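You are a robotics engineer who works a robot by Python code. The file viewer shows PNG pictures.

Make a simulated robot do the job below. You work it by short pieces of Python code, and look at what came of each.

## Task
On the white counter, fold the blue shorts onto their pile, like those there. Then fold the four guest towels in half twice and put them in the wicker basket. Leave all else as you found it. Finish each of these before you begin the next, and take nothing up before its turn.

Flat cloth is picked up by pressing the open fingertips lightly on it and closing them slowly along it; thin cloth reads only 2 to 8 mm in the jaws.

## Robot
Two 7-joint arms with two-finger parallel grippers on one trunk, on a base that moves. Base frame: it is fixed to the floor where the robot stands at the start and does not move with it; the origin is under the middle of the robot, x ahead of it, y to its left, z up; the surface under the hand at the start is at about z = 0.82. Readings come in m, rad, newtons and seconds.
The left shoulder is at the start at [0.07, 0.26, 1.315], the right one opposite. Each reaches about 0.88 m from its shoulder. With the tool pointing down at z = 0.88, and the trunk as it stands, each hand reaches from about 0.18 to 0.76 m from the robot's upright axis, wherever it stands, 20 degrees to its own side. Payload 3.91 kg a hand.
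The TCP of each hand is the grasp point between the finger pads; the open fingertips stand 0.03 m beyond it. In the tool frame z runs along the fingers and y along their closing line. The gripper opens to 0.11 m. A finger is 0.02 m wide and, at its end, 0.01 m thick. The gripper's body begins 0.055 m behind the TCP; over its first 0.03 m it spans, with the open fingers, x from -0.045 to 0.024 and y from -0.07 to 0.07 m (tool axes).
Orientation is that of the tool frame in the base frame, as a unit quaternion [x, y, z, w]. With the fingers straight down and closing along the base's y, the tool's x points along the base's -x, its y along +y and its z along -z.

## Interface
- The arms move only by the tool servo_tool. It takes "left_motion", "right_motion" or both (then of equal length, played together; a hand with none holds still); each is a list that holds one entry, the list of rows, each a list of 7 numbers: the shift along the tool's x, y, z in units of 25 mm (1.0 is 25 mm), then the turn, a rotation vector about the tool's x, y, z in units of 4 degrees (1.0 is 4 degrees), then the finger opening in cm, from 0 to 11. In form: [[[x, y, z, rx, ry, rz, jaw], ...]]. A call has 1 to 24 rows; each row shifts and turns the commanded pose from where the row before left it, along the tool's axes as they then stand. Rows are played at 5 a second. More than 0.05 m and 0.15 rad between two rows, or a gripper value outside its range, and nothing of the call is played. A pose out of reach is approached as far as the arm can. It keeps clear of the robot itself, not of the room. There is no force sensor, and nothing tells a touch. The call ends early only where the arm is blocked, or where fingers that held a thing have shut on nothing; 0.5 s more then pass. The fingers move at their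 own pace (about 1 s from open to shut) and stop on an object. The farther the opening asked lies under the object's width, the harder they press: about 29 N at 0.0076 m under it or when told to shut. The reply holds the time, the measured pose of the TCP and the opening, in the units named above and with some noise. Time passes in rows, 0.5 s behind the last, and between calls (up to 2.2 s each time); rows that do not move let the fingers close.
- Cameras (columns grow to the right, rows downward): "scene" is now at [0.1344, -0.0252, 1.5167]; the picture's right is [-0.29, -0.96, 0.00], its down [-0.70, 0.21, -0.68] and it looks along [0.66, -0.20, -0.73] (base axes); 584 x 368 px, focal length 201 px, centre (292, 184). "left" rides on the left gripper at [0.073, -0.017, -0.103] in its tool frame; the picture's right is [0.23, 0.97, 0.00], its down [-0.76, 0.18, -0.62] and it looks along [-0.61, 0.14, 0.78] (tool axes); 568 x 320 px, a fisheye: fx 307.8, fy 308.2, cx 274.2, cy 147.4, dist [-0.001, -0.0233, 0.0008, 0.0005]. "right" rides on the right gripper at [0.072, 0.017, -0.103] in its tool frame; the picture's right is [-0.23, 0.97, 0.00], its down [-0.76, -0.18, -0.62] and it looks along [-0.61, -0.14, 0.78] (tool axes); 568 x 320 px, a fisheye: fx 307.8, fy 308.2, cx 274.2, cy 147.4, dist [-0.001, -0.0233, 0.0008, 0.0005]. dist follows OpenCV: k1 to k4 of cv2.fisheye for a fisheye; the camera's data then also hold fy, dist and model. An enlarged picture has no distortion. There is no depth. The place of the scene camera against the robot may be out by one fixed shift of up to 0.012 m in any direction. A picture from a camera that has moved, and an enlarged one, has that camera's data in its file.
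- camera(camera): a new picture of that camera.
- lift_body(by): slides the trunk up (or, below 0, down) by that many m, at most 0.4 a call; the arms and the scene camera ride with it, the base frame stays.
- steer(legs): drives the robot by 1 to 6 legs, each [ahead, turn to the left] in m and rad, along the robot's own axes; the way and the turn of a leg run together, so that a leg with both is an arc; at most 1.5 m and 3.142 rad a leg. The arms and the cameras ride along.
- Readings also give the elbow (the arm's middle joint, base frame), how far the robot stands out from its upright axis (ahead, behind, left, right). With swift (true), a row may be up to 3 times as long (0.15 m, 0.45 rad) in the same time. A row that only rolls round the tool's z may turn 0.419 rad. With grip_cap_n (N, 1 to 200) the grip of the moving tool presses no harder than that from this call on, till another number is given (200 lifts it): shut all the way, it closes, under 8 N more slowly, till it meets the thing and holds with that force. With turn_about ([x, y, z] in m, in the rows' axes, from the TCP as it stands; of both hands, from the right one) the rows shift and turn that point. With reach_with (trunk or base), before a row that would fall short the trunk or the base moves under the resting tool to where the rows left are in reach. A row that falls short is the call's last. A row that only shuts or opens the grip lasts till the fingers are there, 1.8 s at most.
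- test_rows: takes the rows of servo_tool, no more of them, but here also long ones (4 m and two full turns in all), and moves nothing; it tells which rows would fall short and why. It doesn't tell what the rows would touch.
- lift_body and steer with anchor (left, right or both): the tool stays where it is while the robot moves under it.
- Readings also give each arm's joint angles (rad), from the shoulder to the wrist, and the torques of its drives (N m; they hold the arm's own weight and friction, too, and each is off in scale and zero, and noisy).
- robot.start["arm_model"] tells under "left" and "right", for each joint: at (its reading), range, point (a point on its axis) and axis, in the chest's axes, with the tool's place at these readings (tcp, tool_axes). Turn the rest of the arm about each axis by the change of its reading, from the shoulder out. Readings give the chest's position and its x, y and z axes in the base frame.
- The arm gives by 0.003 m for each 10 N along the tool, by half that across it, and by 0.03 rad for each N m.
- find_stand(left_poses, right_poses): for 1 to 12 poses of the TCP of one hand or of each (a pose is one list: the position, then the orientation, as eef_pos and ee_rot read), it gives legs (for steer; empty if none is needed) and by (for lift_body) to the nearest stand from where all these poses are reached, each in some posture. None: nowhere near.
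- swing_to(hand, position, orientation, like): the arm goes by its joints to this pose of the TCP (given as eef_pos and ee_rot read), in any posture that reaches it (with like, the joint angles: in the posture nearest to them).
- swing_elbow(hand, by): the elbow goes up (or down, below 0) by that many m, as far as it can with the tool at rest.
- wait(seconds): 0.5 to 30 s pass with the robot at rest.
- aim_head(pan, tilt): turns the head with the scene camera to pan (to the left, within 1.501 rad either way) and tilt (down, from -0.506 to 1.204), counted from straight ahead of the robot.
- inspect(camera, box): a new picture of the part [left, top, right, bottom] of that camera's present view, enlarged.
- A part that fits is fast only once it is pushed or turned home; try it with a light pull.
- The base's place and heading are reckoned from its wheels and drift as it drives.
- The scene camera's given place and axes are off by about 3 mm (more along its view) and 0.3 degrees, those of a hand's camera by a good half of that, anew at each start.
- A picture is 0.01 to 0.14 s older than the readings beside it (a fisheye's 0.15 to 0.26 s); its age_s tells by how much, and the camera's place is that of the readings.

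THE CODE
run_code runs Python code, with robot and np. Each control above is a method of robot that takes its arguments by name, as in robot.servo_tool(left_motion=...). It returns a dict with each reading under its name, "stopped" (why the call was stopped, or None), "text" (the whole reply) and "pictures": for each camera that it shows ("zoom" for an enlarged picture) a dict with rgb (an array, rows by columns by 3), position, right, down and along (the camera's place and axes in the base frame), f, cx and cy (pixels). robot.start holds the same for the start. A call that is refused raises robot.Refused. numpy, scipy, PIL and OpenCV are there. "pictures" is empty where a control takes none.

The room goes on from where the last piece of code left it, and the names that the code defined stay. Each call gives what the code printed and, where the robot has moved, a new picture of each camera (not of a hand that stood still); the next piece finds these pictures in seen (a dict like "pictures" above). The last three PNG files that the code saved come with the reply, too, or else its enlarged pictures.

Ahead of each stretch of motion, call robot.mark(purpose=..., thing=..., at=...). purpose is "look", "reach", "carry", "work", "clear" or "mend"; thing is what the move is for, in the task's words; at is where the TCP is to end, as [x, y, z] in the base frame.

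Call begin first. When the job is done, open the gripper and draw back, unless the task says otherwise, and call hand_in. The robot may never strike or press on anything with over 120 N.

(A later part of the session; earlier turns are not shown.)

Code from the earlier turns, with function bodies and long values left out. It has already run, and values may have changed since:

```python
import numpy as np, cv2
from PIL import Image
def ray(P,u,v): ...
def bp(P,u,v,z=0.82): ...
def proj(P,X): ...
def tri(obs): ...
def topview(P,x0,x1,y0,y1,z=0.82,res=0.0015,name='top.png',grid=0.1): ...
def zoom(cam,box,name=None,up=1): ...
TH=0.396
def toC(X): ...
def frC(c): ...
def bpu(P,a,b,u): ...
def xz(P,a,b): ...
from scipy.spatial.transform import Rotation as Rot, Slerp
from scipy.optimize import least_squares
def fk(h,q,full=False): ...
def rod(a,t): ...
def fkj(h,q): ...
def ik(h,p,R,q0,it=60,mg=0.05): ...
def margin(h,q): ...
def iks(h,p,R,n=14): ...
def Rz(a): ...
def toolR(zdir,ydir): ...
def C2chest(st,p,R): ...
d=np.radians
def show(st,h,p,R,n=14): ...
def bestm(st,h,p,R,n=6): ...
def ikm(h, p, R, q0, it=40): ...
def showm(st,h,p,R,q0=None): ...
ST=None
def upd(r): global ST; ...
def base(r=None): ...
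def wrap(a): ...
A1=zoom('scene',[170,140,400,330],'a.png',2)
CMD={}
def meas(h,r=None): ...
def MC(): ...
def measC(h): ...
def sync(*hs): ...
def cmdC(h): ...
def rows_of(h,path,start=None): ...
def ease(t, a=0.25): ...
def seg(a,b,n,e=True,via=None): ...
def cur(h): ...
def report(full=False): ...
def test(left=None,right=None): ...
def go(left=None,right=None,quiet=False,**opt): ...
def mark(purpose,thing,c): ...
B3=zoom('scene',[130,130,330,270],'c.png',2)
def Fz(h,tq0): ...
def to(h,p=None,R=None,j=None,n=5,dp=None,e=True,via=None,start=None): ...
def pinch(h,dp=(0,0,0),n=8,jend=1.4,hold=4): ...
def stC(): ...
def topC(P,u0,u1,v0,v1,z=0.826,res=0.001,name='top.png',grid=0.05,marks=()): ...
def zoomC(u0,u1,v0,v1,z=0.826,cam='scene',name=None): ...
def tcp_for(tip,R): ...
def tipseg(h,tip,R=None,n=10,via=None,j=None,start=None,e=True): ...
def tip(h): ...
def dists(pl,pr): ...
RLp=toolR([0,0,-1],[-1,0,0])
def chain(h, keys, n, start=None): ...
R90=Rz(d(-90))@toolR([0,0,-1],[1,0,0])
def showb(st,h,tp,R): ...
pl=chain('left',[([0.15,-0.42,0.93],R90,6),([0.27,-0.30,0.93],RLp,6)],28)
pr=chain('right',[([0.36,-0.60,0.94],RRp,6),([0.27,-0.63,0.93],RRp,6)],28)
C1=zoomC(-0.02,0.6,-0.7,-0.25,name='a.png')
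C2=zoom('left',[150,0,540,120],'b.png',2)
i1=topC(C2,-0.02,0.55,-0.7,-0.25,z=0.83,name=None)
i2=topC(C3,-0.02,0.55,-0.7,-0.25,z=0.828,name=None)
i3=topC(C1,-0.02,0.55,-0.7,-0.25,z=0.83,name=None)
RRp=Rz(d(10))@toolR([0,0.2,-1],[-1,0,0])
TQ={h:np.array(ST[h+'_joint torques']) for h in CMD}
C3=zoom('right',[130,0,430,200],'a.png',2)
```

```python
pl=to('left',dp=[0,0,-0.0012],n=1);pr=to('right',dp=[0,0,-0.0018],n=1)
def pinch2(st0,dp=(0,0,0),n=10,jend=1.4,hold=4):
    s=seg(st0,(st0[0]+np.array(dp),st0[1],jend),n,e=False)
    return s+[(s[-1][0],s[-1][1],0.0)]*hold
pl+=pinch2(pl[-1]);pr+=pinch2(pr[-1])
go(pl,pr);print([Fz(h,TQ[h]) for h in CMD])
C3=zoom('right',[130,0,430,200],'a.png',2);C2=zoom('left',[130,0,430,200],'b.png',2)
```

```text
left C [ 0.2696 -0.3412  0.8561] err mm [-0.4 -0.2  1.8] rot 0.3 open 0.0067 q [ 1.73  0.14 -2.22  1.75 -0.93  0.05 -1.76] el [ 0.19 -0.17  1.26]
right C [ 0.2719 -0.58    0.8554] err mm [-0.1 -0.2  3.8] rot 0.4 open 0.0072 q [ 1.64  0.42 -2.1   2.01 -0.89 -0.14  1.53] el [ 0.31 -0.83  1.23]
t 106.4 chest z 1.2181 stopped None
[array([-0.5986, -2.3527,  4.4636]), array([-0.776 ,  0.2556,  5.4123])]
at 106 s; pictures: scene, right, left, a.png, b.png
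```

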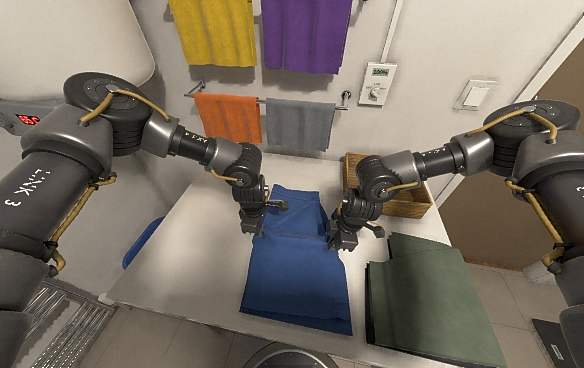

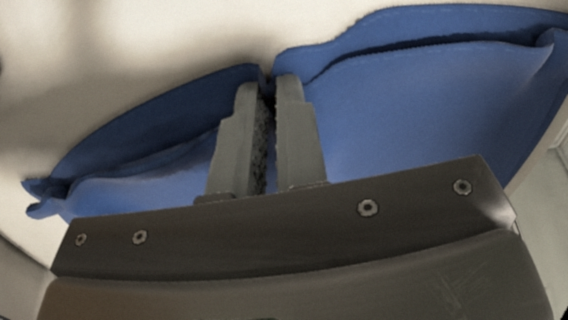

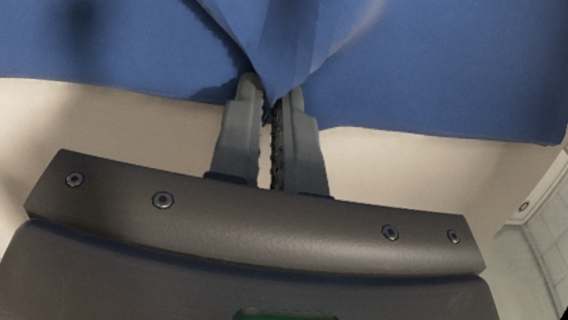

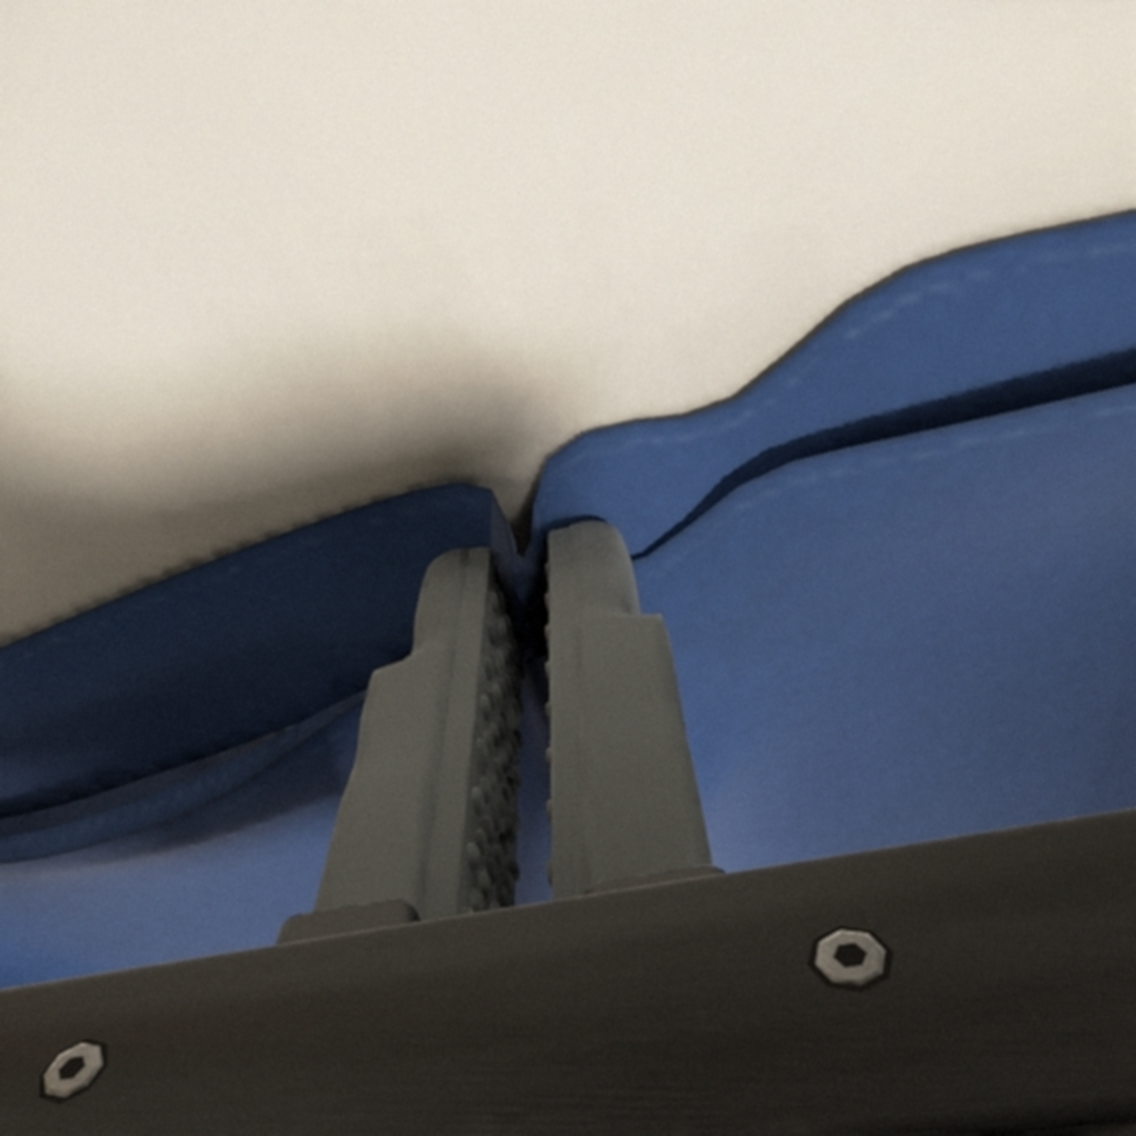

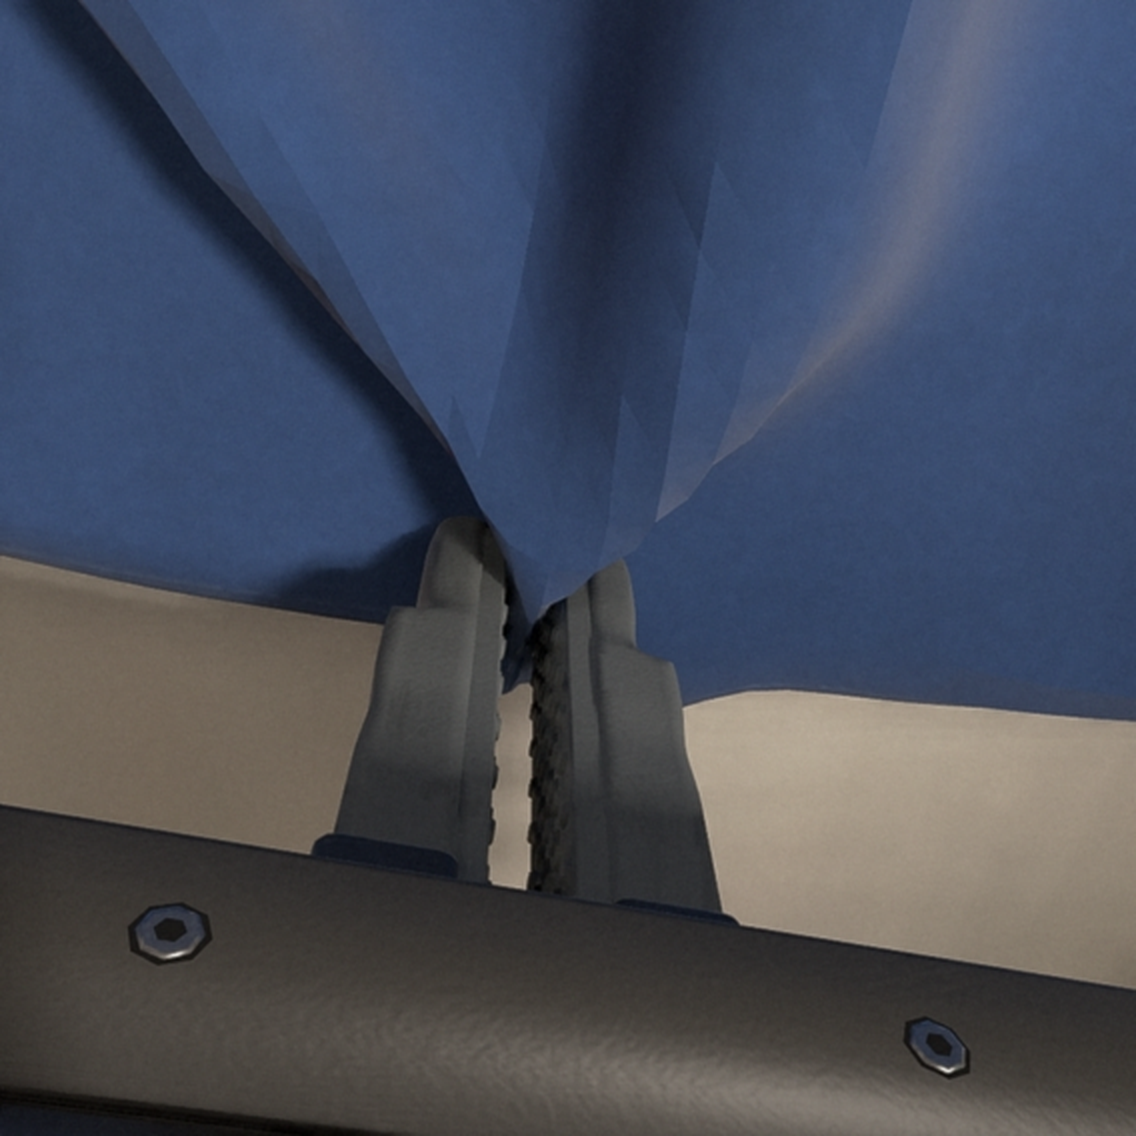

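```python
pl=tipseg('left',[0.27,-0.337,1.11],n=18);pr=tipseg('right',[0.27,-0.576,1.11],toolR([0,0.2,-1],[-1,0,0]),n=18)
t=test(pl,pr)
if 'every row' in t['text']:
    mark('work','blue shorts',[0.27,-0.337,1.14]);go(pl,pr);C1=zoom('scene',[180,110,420,330],'a.png',2)
```

```text
every row is in reach
left C [ 0.2704 -0.3371  1.1402] err mm [ 0.4 -0.1  0.2] rot 0.2 open 0.0061 q [ 2.28  0.22 -2.01  1.81 -1.14  0.61 -1.77] el [ 0.11 -0.15  1.46]
right C [ 0.2704 -0.5823  1.1398] err mm [ 0.4 -0.4  0.4] rot 0.4 open 0.0063 q [ 2.24  0.5  -1.84  2.13 -1.1   0.48  1.92] el [ 0.24 -0.88  1.43]
t 110.5 chest z 1.2191 stopped None
at 110 s; pictures: scene, right, left, a.png
```

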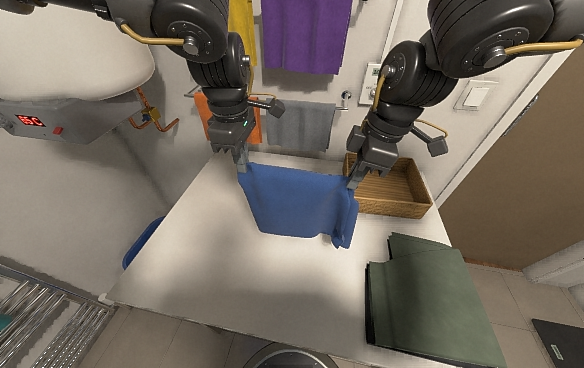

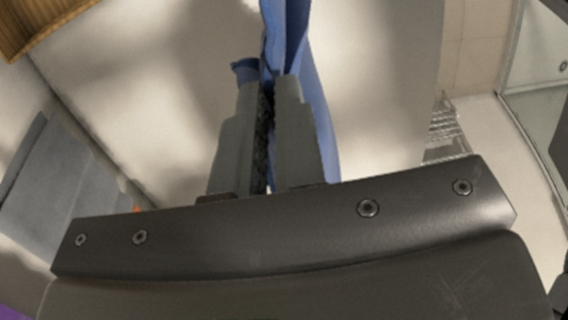

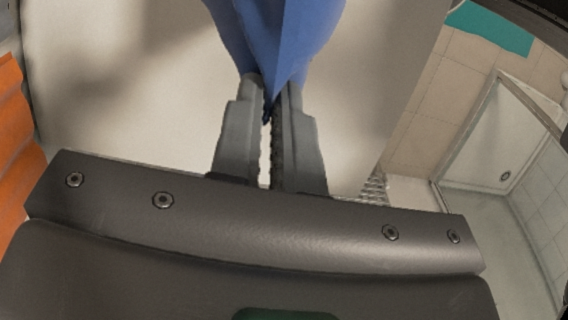

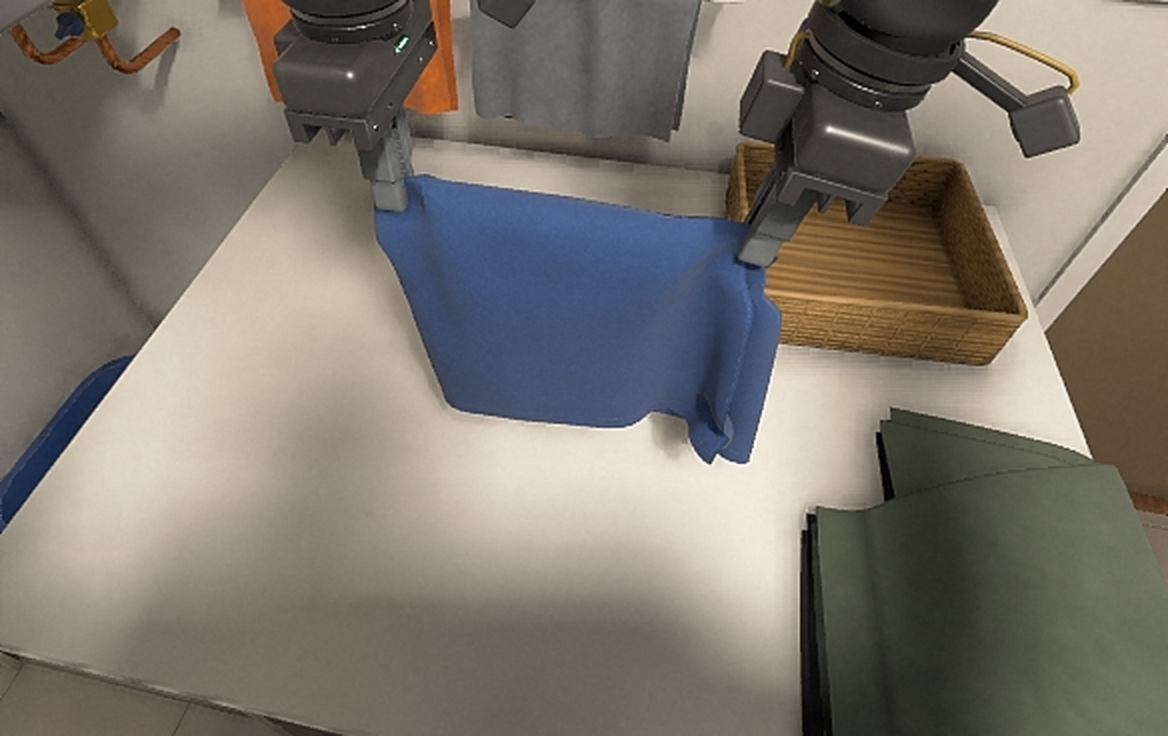

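```python
st=stC()
for psi in [-32,-38,-44]:
  for zc in [1.22,1.3]:
    s=(st[0],st[1],d(psi),zc);print('psi',psi,'zc',zc)
    for nm,v,z,tl,tr in [('start',-0.68,1.11,0.2,0.6),('mid',-0.82,0.99,0.0,0.6),('end',-0.925,0.87,0,0.4),('end',-0.925,0.87,-0.3,0.4)]:
        print('   ',nm,'L',showb(s,'left',[0.06,v,z],toolR([-0.1,tl,-1],[0,-1,0])),'| R',showb(s,'right',[0.30,v,z],toolR([0.15,tr,-1],[0,-1,0])))
```

```text
psi -32 zc 1.22
    start L m0.38 q7 1.3 | R m0.42 q7 -0.5
    mid L m0.15 q7 1.1 | R m0.61 q7 -0.8
    end L X | R m0.56 q7 -1.1
    end L m0.10 q7 0.7 | R m0.56 q7 -1.1
psi -32 zc 1.3
    start L m0.32 q7 1.3 | R m0.42 q7 -0.5
    mid L m0.13 q7 1.0 | R m0.60 q7 -0.9
    end L X | R m0.57 q7 -1.2
    end L m0.11 q7 0.5 | R m0.57 q7 -1.2
psi -38 zc 1.22
    start L m0.30 q7 1.4 | R m0.27 q7 -0.5
    mid L m0.25 q7 1.2 | R m0.44 q7 -0.9
    end L m0.02 q7 0.7 | R m0.43 q7 -1.2
    end L m0.20 q7 0.9 | R m0.43 q7 -1.2
psi -38 zc 1.3
    start L m0.25 q7 1.4 | R m0.27 q7 -0.6
    mid L m0.22 q7 1.1 | R m0.42 q7 -1.0
    end L X | R m0.35 q7 -1.3
    end L m0.21 q7 0.7 | R m0.35 q7 -1.3
psi -44 zc 1.22
    start L m0.21 q7 1.5 | R m0.13 q7 -0.5
    mid L m0.35 q7 1.3 | R m0.26 q7 -0.9
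    end L m0.14 q7 0.9 | R m0.21 q7 -1.1
    end L m0.30 q7 1.0 | R m0.21 q7 -1.1
psi -44 zc 1.3
    start L m0.15 q7 1.5 | R m0.12 q7 -0.6
    mid L m0.32 q7 1.2 | R m0.23 q7 -1.0
    end L m0.13 q7 0.7 | R m0.12 q7 -1.1
    end L m0.31 q7 0.8 | R m0.12 q7 -1.1
at 110 s; pictures: none, as the robot has not moved
```

```python
def ftip(h,side,dx=0):
    p,R=meas(h);return p+R@np.array([dx,side*(ST[h+'_opening']/2+0.007),0.03])
cal=[(C1,ftip('left',1),392,210,d(11.6)),(C1,ftip('right',1),753,264,d(11.6)),
     (B3,frC([0.029,-0.008,0.826]),302,625,d(57)),(B3,frC([0.5096,-0.1305,0.832]),860,196,d(57)),(A1,frC([0.0312,-0.2908,0.826]),474,626,d(57)),(A1,frC([0.2203,-0.3259,0.826]),617,437,d(57)),(A1,frC([0.508,-0.524,0.828]),896,277,d(57))]
def shifted(P,s,psi):
    Q=dict(P);Q['position']=np.array(P['position'])+Rz(psi+TH)@s;return Q
def res(s): return np.concatenate([(proj(shifted(P,s,psi),X)[0]-[a/2,b/2])/P['f']*np.linalg.norm(X-P['position'])*1000 for P,X,a,b,psi in cal])
print(res(np.zeros(3)));sol=least_squares(res,np.zeros(3),x_scale=0.01);print(sol.x,res(sol.x))
SOFF=sol.x
def orbit(c0,c1,half,a0,a1,Rl0,Rr0,Rl1,Rr1,n):
    L=[];Rr=[]
    for i in range(1,n+1):
        s=float(ease(i/n,0.2));c=np.array(c0)*(1-s)+np.array(c1)*s;a=a0+(a1-a0)*s;e=np.array([np.cos(a),np.sin(a),0])*half
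        for out,sg,Ra,Rb in ((L,-1,Rl0,Rl1),(Rr,1,Rr0,Rr1)):
            Rq=Slerp([0,1],Rot.from_matrix([Ra,Rb]))(s).as_matrix();out.append((c+sg*e-0.03*Rq[:,2],Rq,0.0))
    return L,Rr
st=stC();dpsi=d(-40)-st[2];piv=np.array([st[0],st[1],0]);Mb=Rz(-dpsi)
Rl1=toolR([-0.05,0.15,-1],[0,-1,0]);Rr1=toolR([0.12,0.6,-1],[0,-1,0])
c1=piv+Mb@(np.array([0.18,-0.665,1.125])-piv)
pl,pr=orbit([0.27,-0.4565,1.11],c1,0.1205,d(-90),-dpsi,cur('left')[1],cur('right')[1],Mb@Rl1,Mb@Rr1,24)
print(c1,np.abs(np.array(rows_of('left',pl)[0])).max(0),np.abs(np.array(rows_of('right',pr)[0])).max(0));t=test(pl,pr)
```

```text
[ 6.2738  0.8339  4.2886 -0.894   5.2981  4.8656  2.0471  4.4388  6.9346  0.2823  5.9789  1.0417  6.5316  7.5799]
[-0.0035 -0.0035 -0.0017] [ 2.9721 -2.8509  0.2467 -4.7355 -0.7248  2.642  -2.8052  2.4146  1.2234 -1.7798  0.8931 -0.9192  1.4996  5.5009]
[ 0.1416 -0.33    1.125 ] [0.3223 0.7846 0.056  0.0017 0.1529 1.8366 0.    ] [0.3625 0.8471 0.4717 0.0992 0.3927 1.8088 0.    ]
every row is in reach
at 112 s; pictures: scene
```

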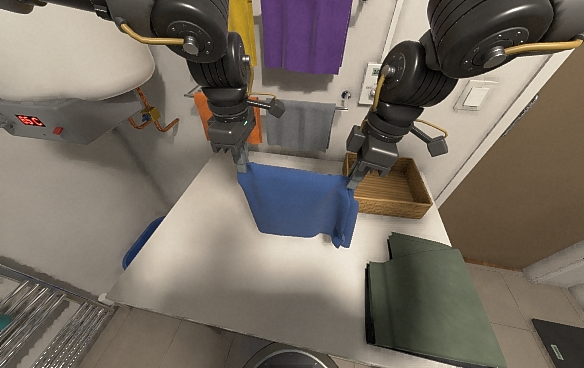

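```python
mark('carry','blue shorts',[0.06,-0.92,0.90]);go(pl,pr)
r=upd(robot.steer(legs=[[0,float(dpsi)]]));sync();report();print(stC(),tip('left'),tip('right'))
```

```text
left C [ 0.0715 -0.426   1.1556] err mm [0.4 0.1 1. ] rot 0.4 open 0.0055 q [ 2.39  0.14 -1.65  2.31 -0.95  0.76  1.48] el [ 0.08 -0.19  1.49]
right C [ 0.227  -0.2487  1.1506] err mm [ 0.5 -1.3  0. ] rot 0.2 open 0.004 q [ 2.12 -0.22 -1.96  1.28 -0.51  0.84 -0.3 ] el [ 0.22 -0.61  1.4 ]
t 117.4 chest z 1.2192 stopped None
left C [ 0.0621 -0.6685  1.1557] err mm [0. 0. 0.] rot 0.0 open 0.0055 q [ 2.39  0.14 -1.65  2.31 -0.95  0.76  1.48] el [ 0.25 -0.53  1.49]
right C [ 0.2977 -0.6779  1.1505] err mm [0. 0. 0.] rot 0.0 open 0.004 q [ 2.12 -0.22 -1.96  1.28 -0.51  0.84 -0.29] el [ 0.01 -0.9   1.4 ]
t 120.6 chest z 1.2192 stopped None
(np.float64(-0.18585773913973036), np.float64(-0.5376141746660592), np.float64(-0.6912786149506511), np.float64(1.2192)) [ 0.0604 -0.6641  1.1261] [ 0.3007 -0.6625  1.1249]
at 121 s; pictures: scene, right, left
```

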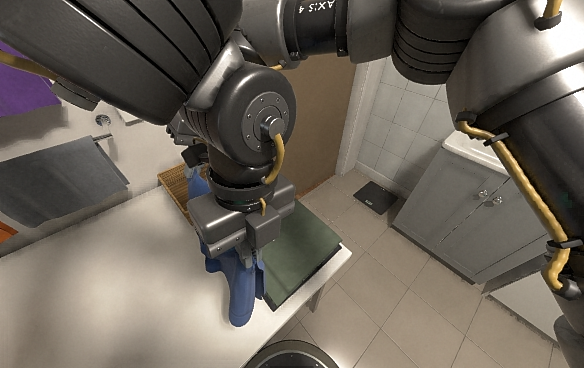

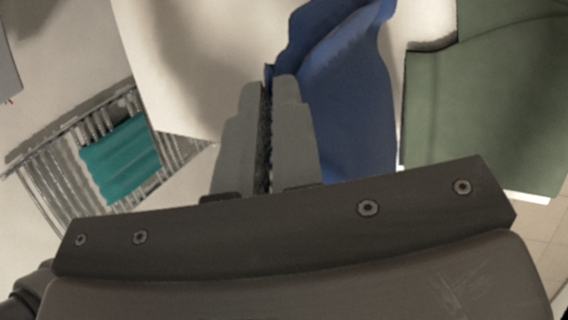

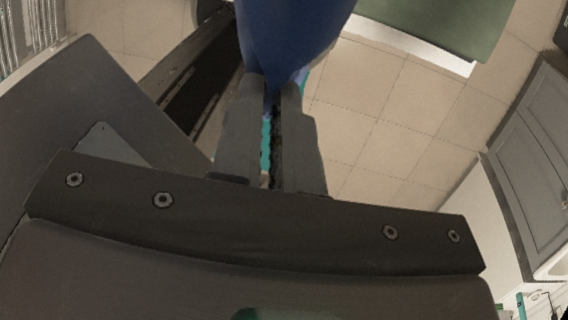

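```python
C3=zoom('right',[200,0,568,220],'a.png',2);C2=zoom('left',[200,0,540,130],'b.png',2);C1=zoom('scene',[160,140,370,340],'c.png',2)
```

```text
at 124 s; pictures: a.png, b.png, c.png
```

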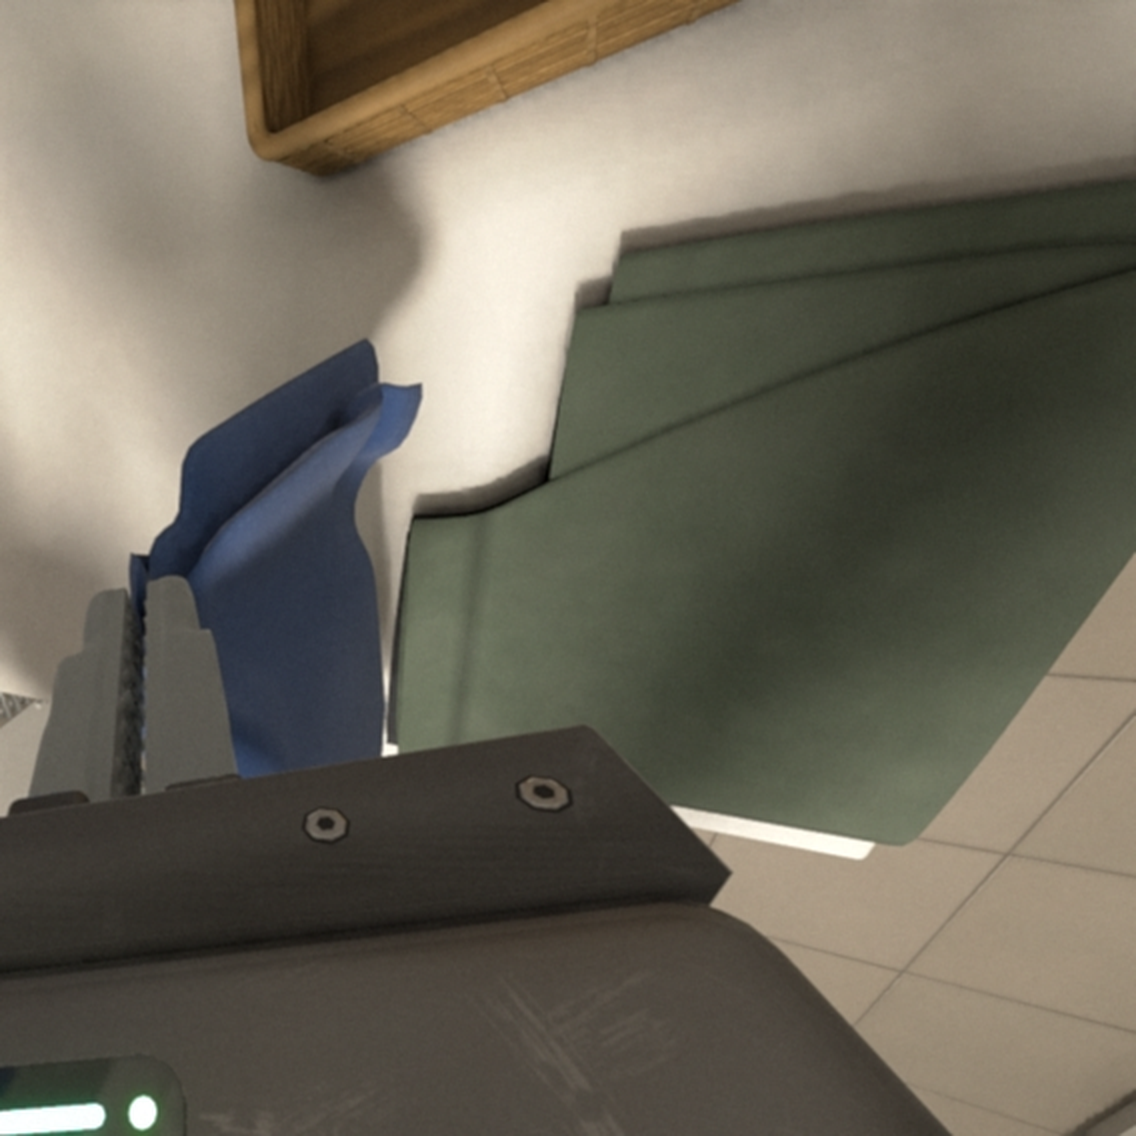

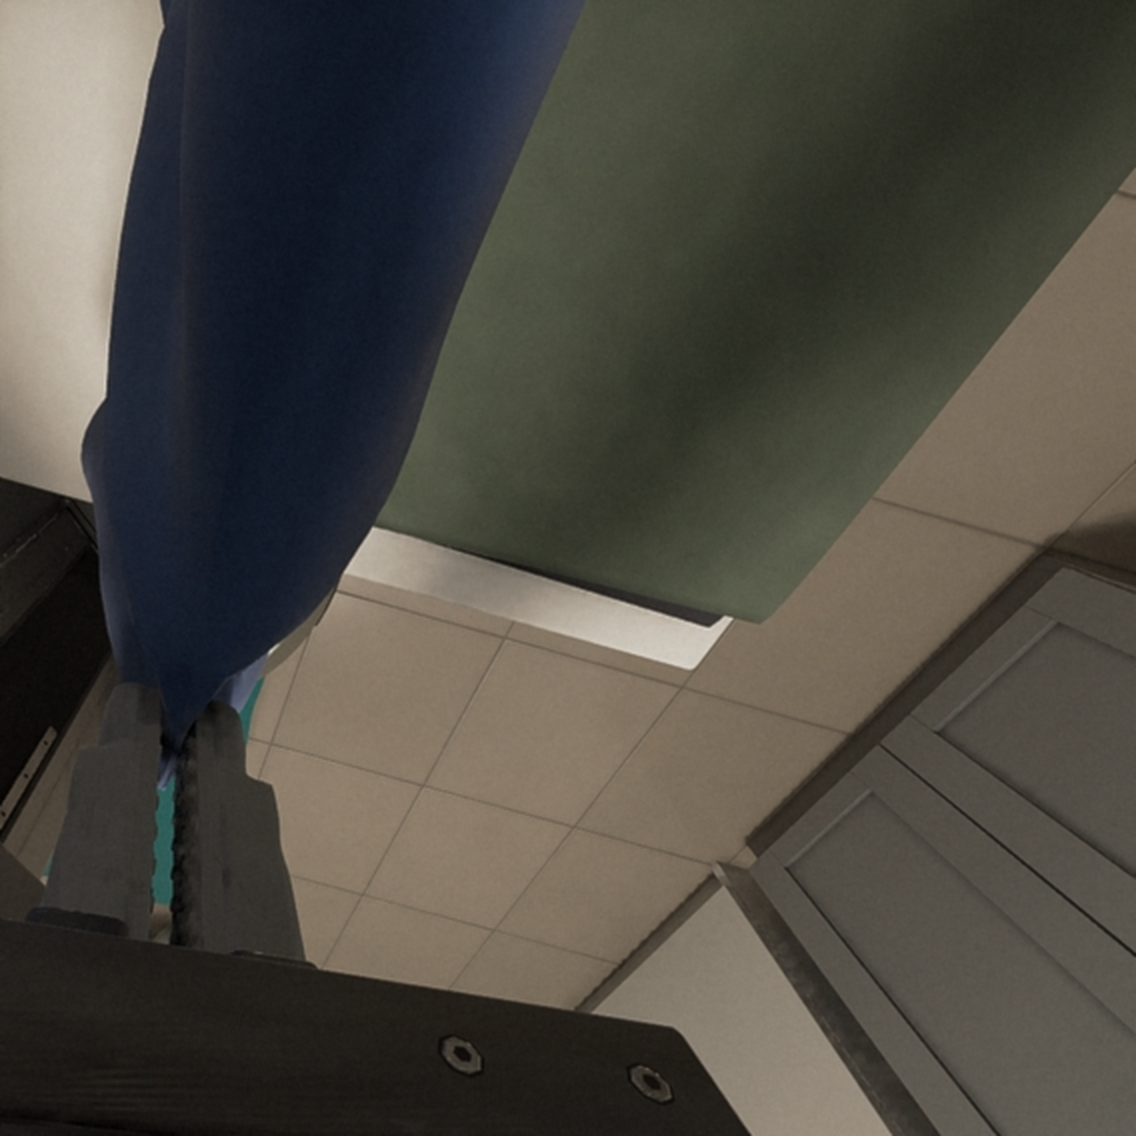

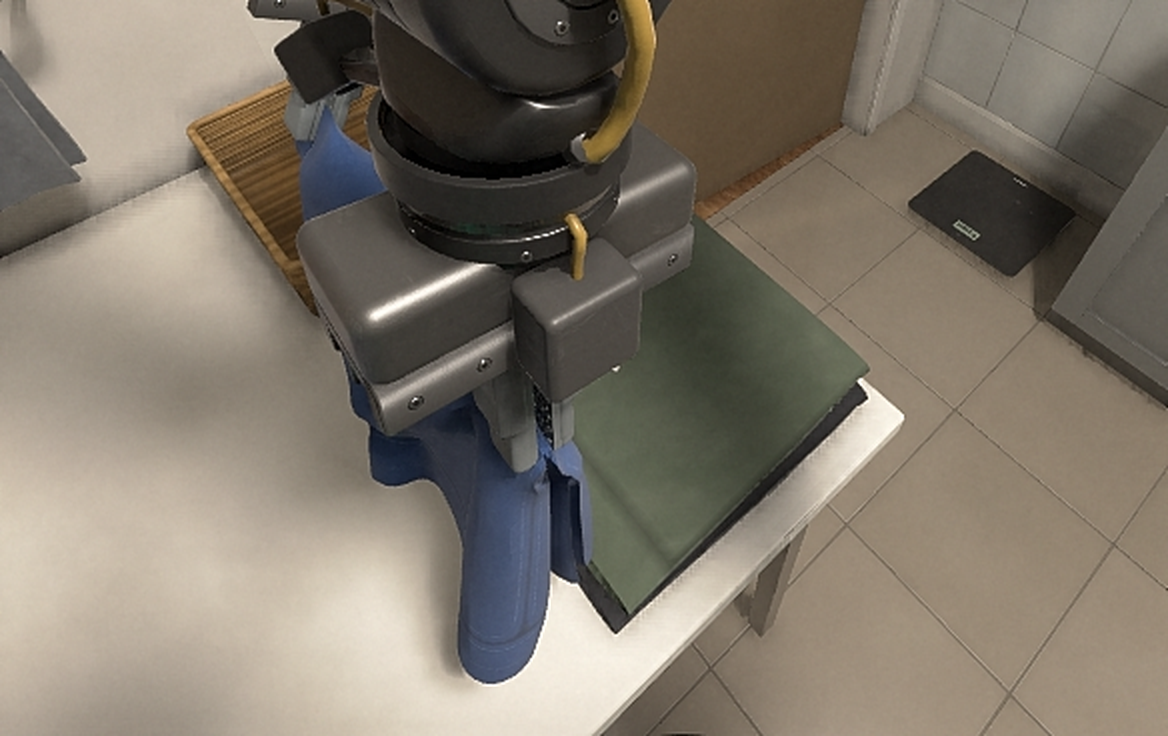

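```python
def sc(P): return shifted(P,SOFF,stC()[2])
S=sc(C1)
X,e=tri([(C3,912/2,843/2),(C2,765/2,622/2),(S,870/2,372/2)]);print('FR top',toC(X),e)
X,e=tri([(C3,864/2,858/2),(C2,692/2,669/2),(S,905/2,417/2)]);print('counter FR',toC(X),e)
for z in [0.85,0.86]:
    print(z,'FL',toC(bp(S,628/2,614/2,z)),'waist back',toC(bp(C3,414/2,517/2,z)),'hem',toC(bp(C3,578/2,307/2,z)),toC(bp(C3,622/2,250/2,z)),'FR',toC(bp(C3,912/2,843/2,z)),toC(bp(C3,1130/2,560/2,z)))
print('hem corners',[toC(bp(C3,a/2,b/2,0.88)) for a,b in [(368,340),(421,384),(383,700)]])
print('waist',[toC(bp(S,a/2,b/2,0.88)) for a,b in [(495,683),(378,482),(570,582)]])
topC(C3,-0.02,0.5,-1.0,-0.55,z=0.856,name='a.png');
```

```text
FR top [ 0.0584 -0.9556  0.8345] [array([-3.4, -2.6]), array([-1.3,  2.4]), array([ 0.4, -1.7])]
counter FR [ 0.0167 -0.959   0.8056] [array([-2. , -1.8]), array([0.8, 2. ]), array([-0.2, -0.3])]
0.85 FL [ 0.0398 -0.6801  0.85  ] waist back [ 0.2481 -0.6815  0.85  ] hem [ 0.3465 -0.7455  0.85  ] [ 0.3655 -0.7577  0.85  ] FR [ 0.0674 -0.9509  0.85  ] [ 0.2282 -0.9485  0.85  ]
0.86 FL [ 0.0377 -0.6792  0.86  ] waist back [ 0.251  -0.6831  0.86  ] hem [ 0.3469 -0.7455  0.86  ] [ 0.3654 -0.7574  0.86  ] FR [ 0.075  -0.9456  0.86  ] [ 0.2317 -0.9433  0.86  ]
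hem corners [array([ 0.3486, -0.6564,  0.88  ]), array([ 0.3252, -0.6839,  0.88  ]), array([ 0.1278, -0.6768,  0.88  ])]
waist [array([ 0.0554, -0.5935,  0.88  ]), array([ 0.2144, -0.5888,  0.88  ]), array([ 0.0725, -0.659 ,  0.88  ])]
at 124 s; pictures: a.png
```

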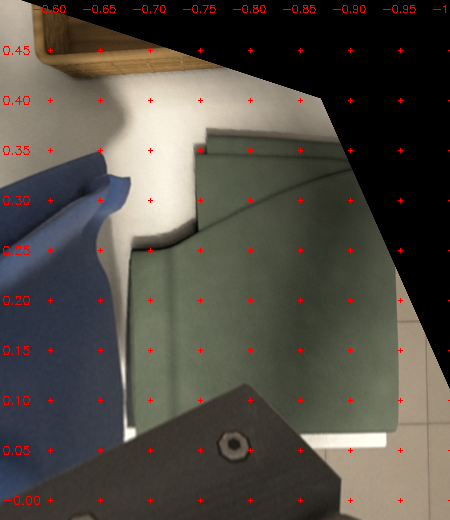

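```python
def RL(t,a=-0.05): return toolR([a,t,-1],[0,-1,0])
def RR(t,a=0.12): return toolR([a,t,-1],[0,-1,0])
K=[(-0.70,1.082,0.15,0.55),(-0.75,1.05,0.12,0.55),(-0.81,1.012,0.05,0.55)]
pl=chain('left',[([0.068,v,z],RL(a),0) for v,z,a,b in K],18);pr=chain('right',[([0.308,v+0.004,z],RR(b),0) for v,z,a,b in K],18)
t=test(pl,pr)
if 'every row' in t['text']:
    go(pl,pr);C3=zoom('right',[100,0,500,220],'a.png',2);C1=zoom('scene',[160,140,370,340],'c.png',2)
```

```text
every row is in reach
left C [ 0.0697 -0.8109  1.0412] err mm [ 0.2  0.6 -0.7] rot 0.1 open 0.0055 q [ 2.13 -0.15 -1.9   1.91 -0.96  0.46  1.21] el [ 0.22 -0.65  1.41]
right C [ 0.3046 -0.8199  1.0377] err mm [-0.3  0.4 -0.4] rot 0.2 open 0.004 q [ 1.94 -0.1  -2.21  1.22 -0.46  0.83 -0.56] el [ 0.02 -0.96  1.34]
t 128.1 chest z 1.2187 stopped None
at 128 s; pictures: scene, right, left, a.png, c.png
```

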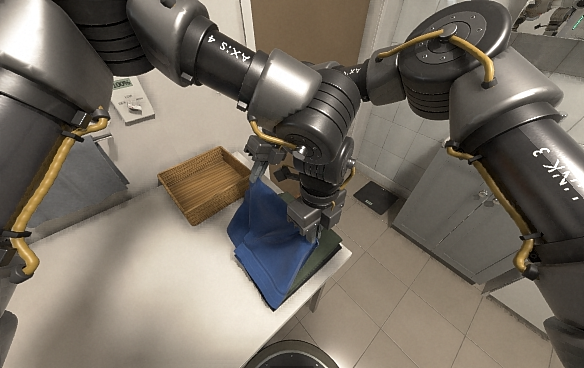

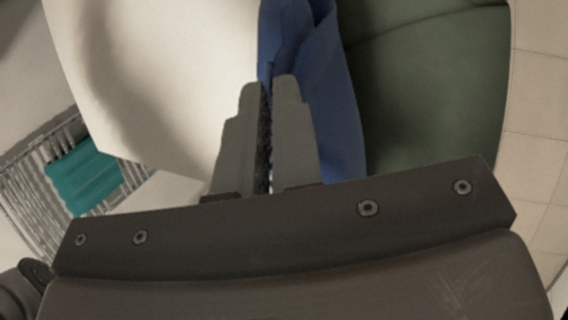

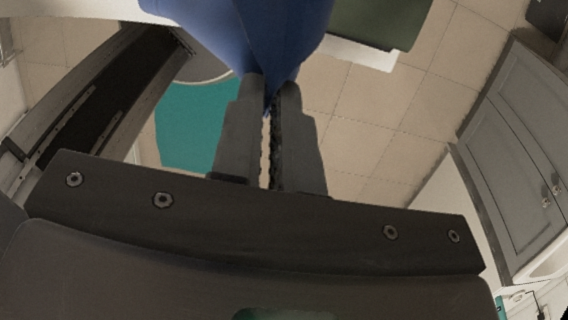

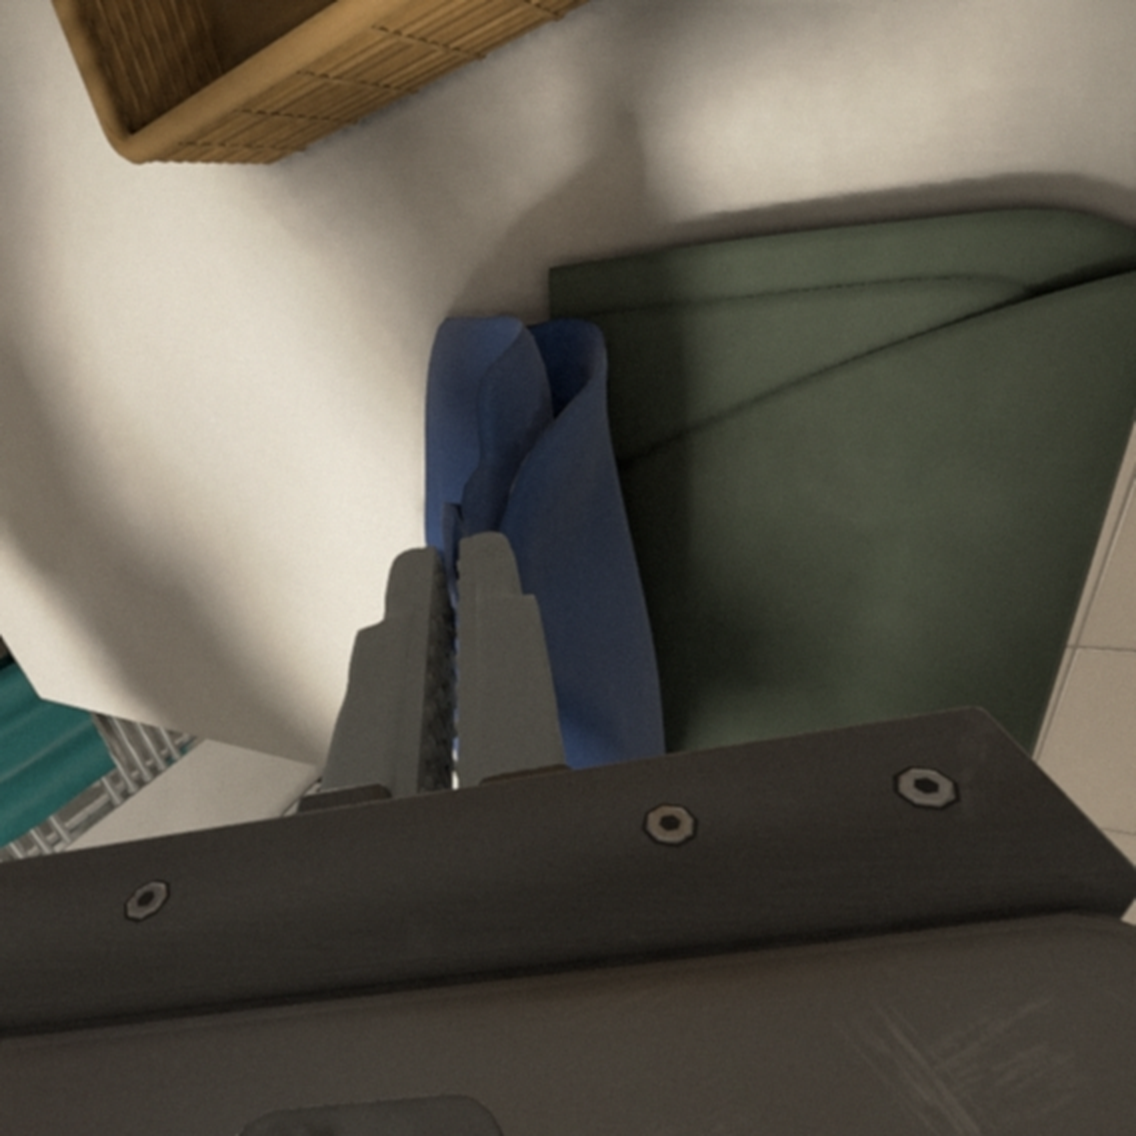

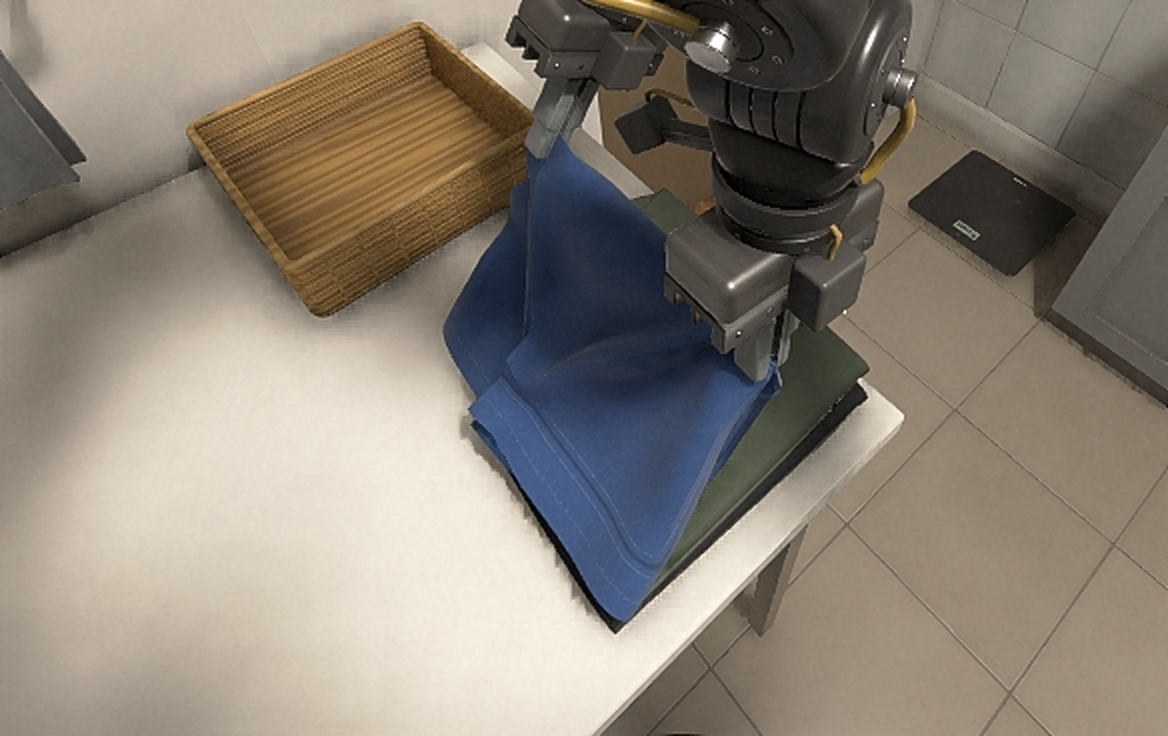

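```python
K=[(-0.872,0.955,-0.08,0.55),(-0.918,0.88,-0.18,0.55)]
pl=chain('left',[([0.072,v,z],RL(a,-0.08),0) for v,z,a,b in K],14);pr=chain('right',[([0.312,v+0.004,z],RR(b),0) for v,z,a,b in K],14)
t=test(pl,pr)
if 'every row' in t['text']:
    go(pl,pr);C3=zoom('right',[100,0,500,220],'a.png',2);C1=zoom('scene',[160,140,370,340],'c.png',2);topC(sc(C1),-0.02,0.5,-1.02,-0.55,z=0.862,name='b.png')
```

```text
every row is in reach
left C [ 0.0753 -0.9124  0.9098] err mm [0.9 0.3 0.4] rot 0.2 open 0.0055 q [ 1.8  -0.27 -2.07  1.59 -0.85  0.1   1.02] el [ 0.22 -0.7   1.28]
right C [ 0.309  -0.9283  0.9067] err mm [0.2 0.  0.6] rot 0.2 open 0.0042 q [ 1.64 -0.09 -2.37  0.83 -0.47  0.95 -0.87] el [ 0.03 -0.98  1.22]
t 131.3 chest z 1.2192 stopped None
at 131 s; pictures: scene, right, left, a.png, c.png, b.png
```

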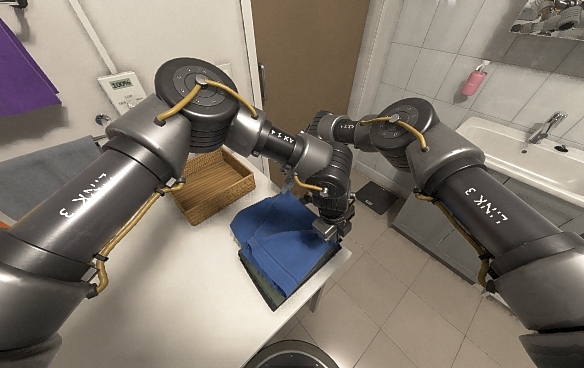

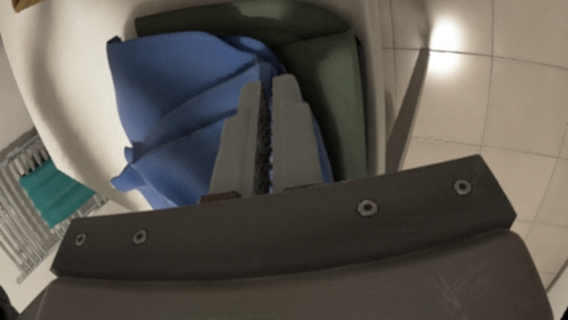

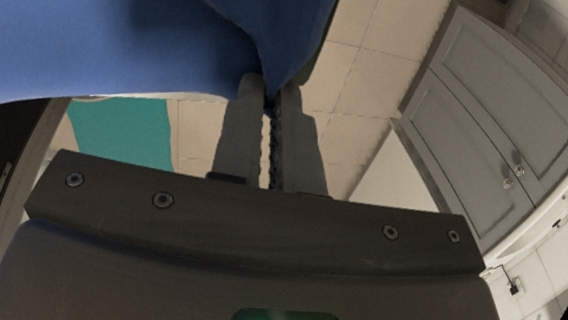

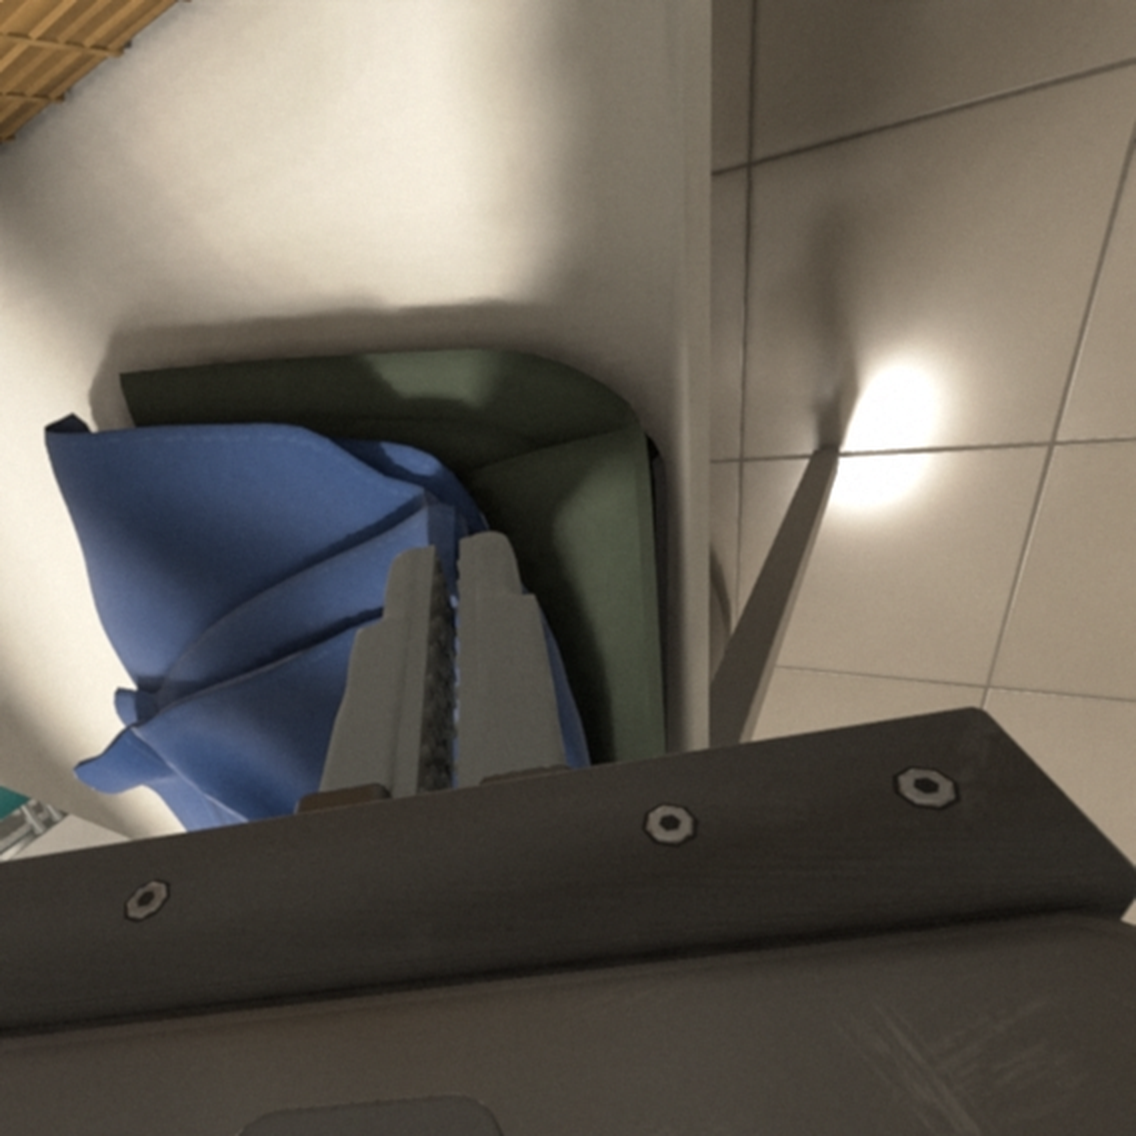

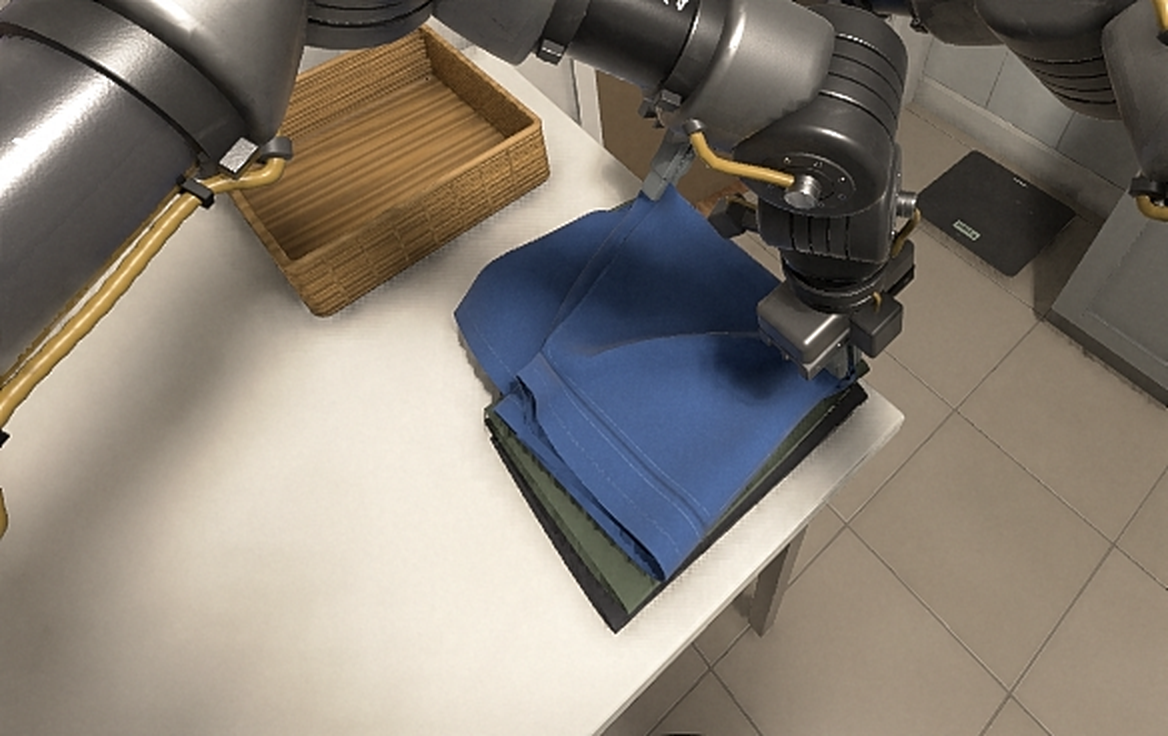

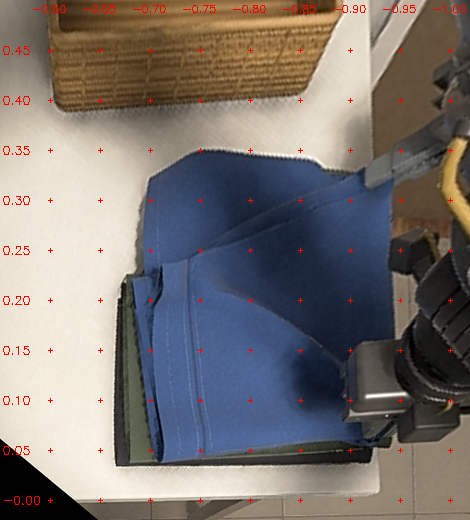

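```python
pl=tipseg('left',[0.072,-0.918,0.872],n=3);pr=tipseg('right',[0.312,-0.916,0.872],n=3)
pl+=tipseg('left',[0.072,-0.926,0.874],n=4,j=3.0,start=pl[-1],e=False);pr+=tipseg('right',[0.312,-0.926,0.876],n=4,j=3.0,start=pr[-1],e=False)
pl+=tipseg('left',[0.08,-0.90,0.98],n=9,j=4.0,start=pl[-1],via=[0.072,-0.935,0.93]);pr+=tipseg('right',[0.31,-0.95,0.98],n=9,j=4.0,start=pr[-1],via=[0.31,-0.95,0.91])
t=test(pl,pr)
if 'every row' in t['text']:
    mark('clear','blue shorts',[0.08,-0.90,1.01]);go(pl,pr);C3=zoom('right',[40,0,440,220],'a.png',2);C1=zoom('scene',[210,160,370,330],'c.png',2);topC(sc(C1),-0.02,0.5,-1.02,-0.55,z=0.862,name='b.png')
```

```text
every row is in reach
left C [ 0.083  -0.8949  1.0088] err mm [ 0.7 -0.2 -0.6] rot 0.2 open 0.0395 q [ 1.99 -0.17 -1.92  1.73 -0.93  0.22  1.08] el [ 0.24 -0.67  1.36]
right C [ 0.3061 -0.9643  1.0057] err mm [-0.7  0.1 -0.4] rot 0.3 open 0.0401 q [ 1.81 -0.04 -2.37  0.85 -0.51  1.1  -0.87] el [ 0.01 -0.99  1.29]
t 134.9 chest z 1.2193 stopped None
at 135 s; pictures: scene, right, left, a.png, c.png, b.png
```

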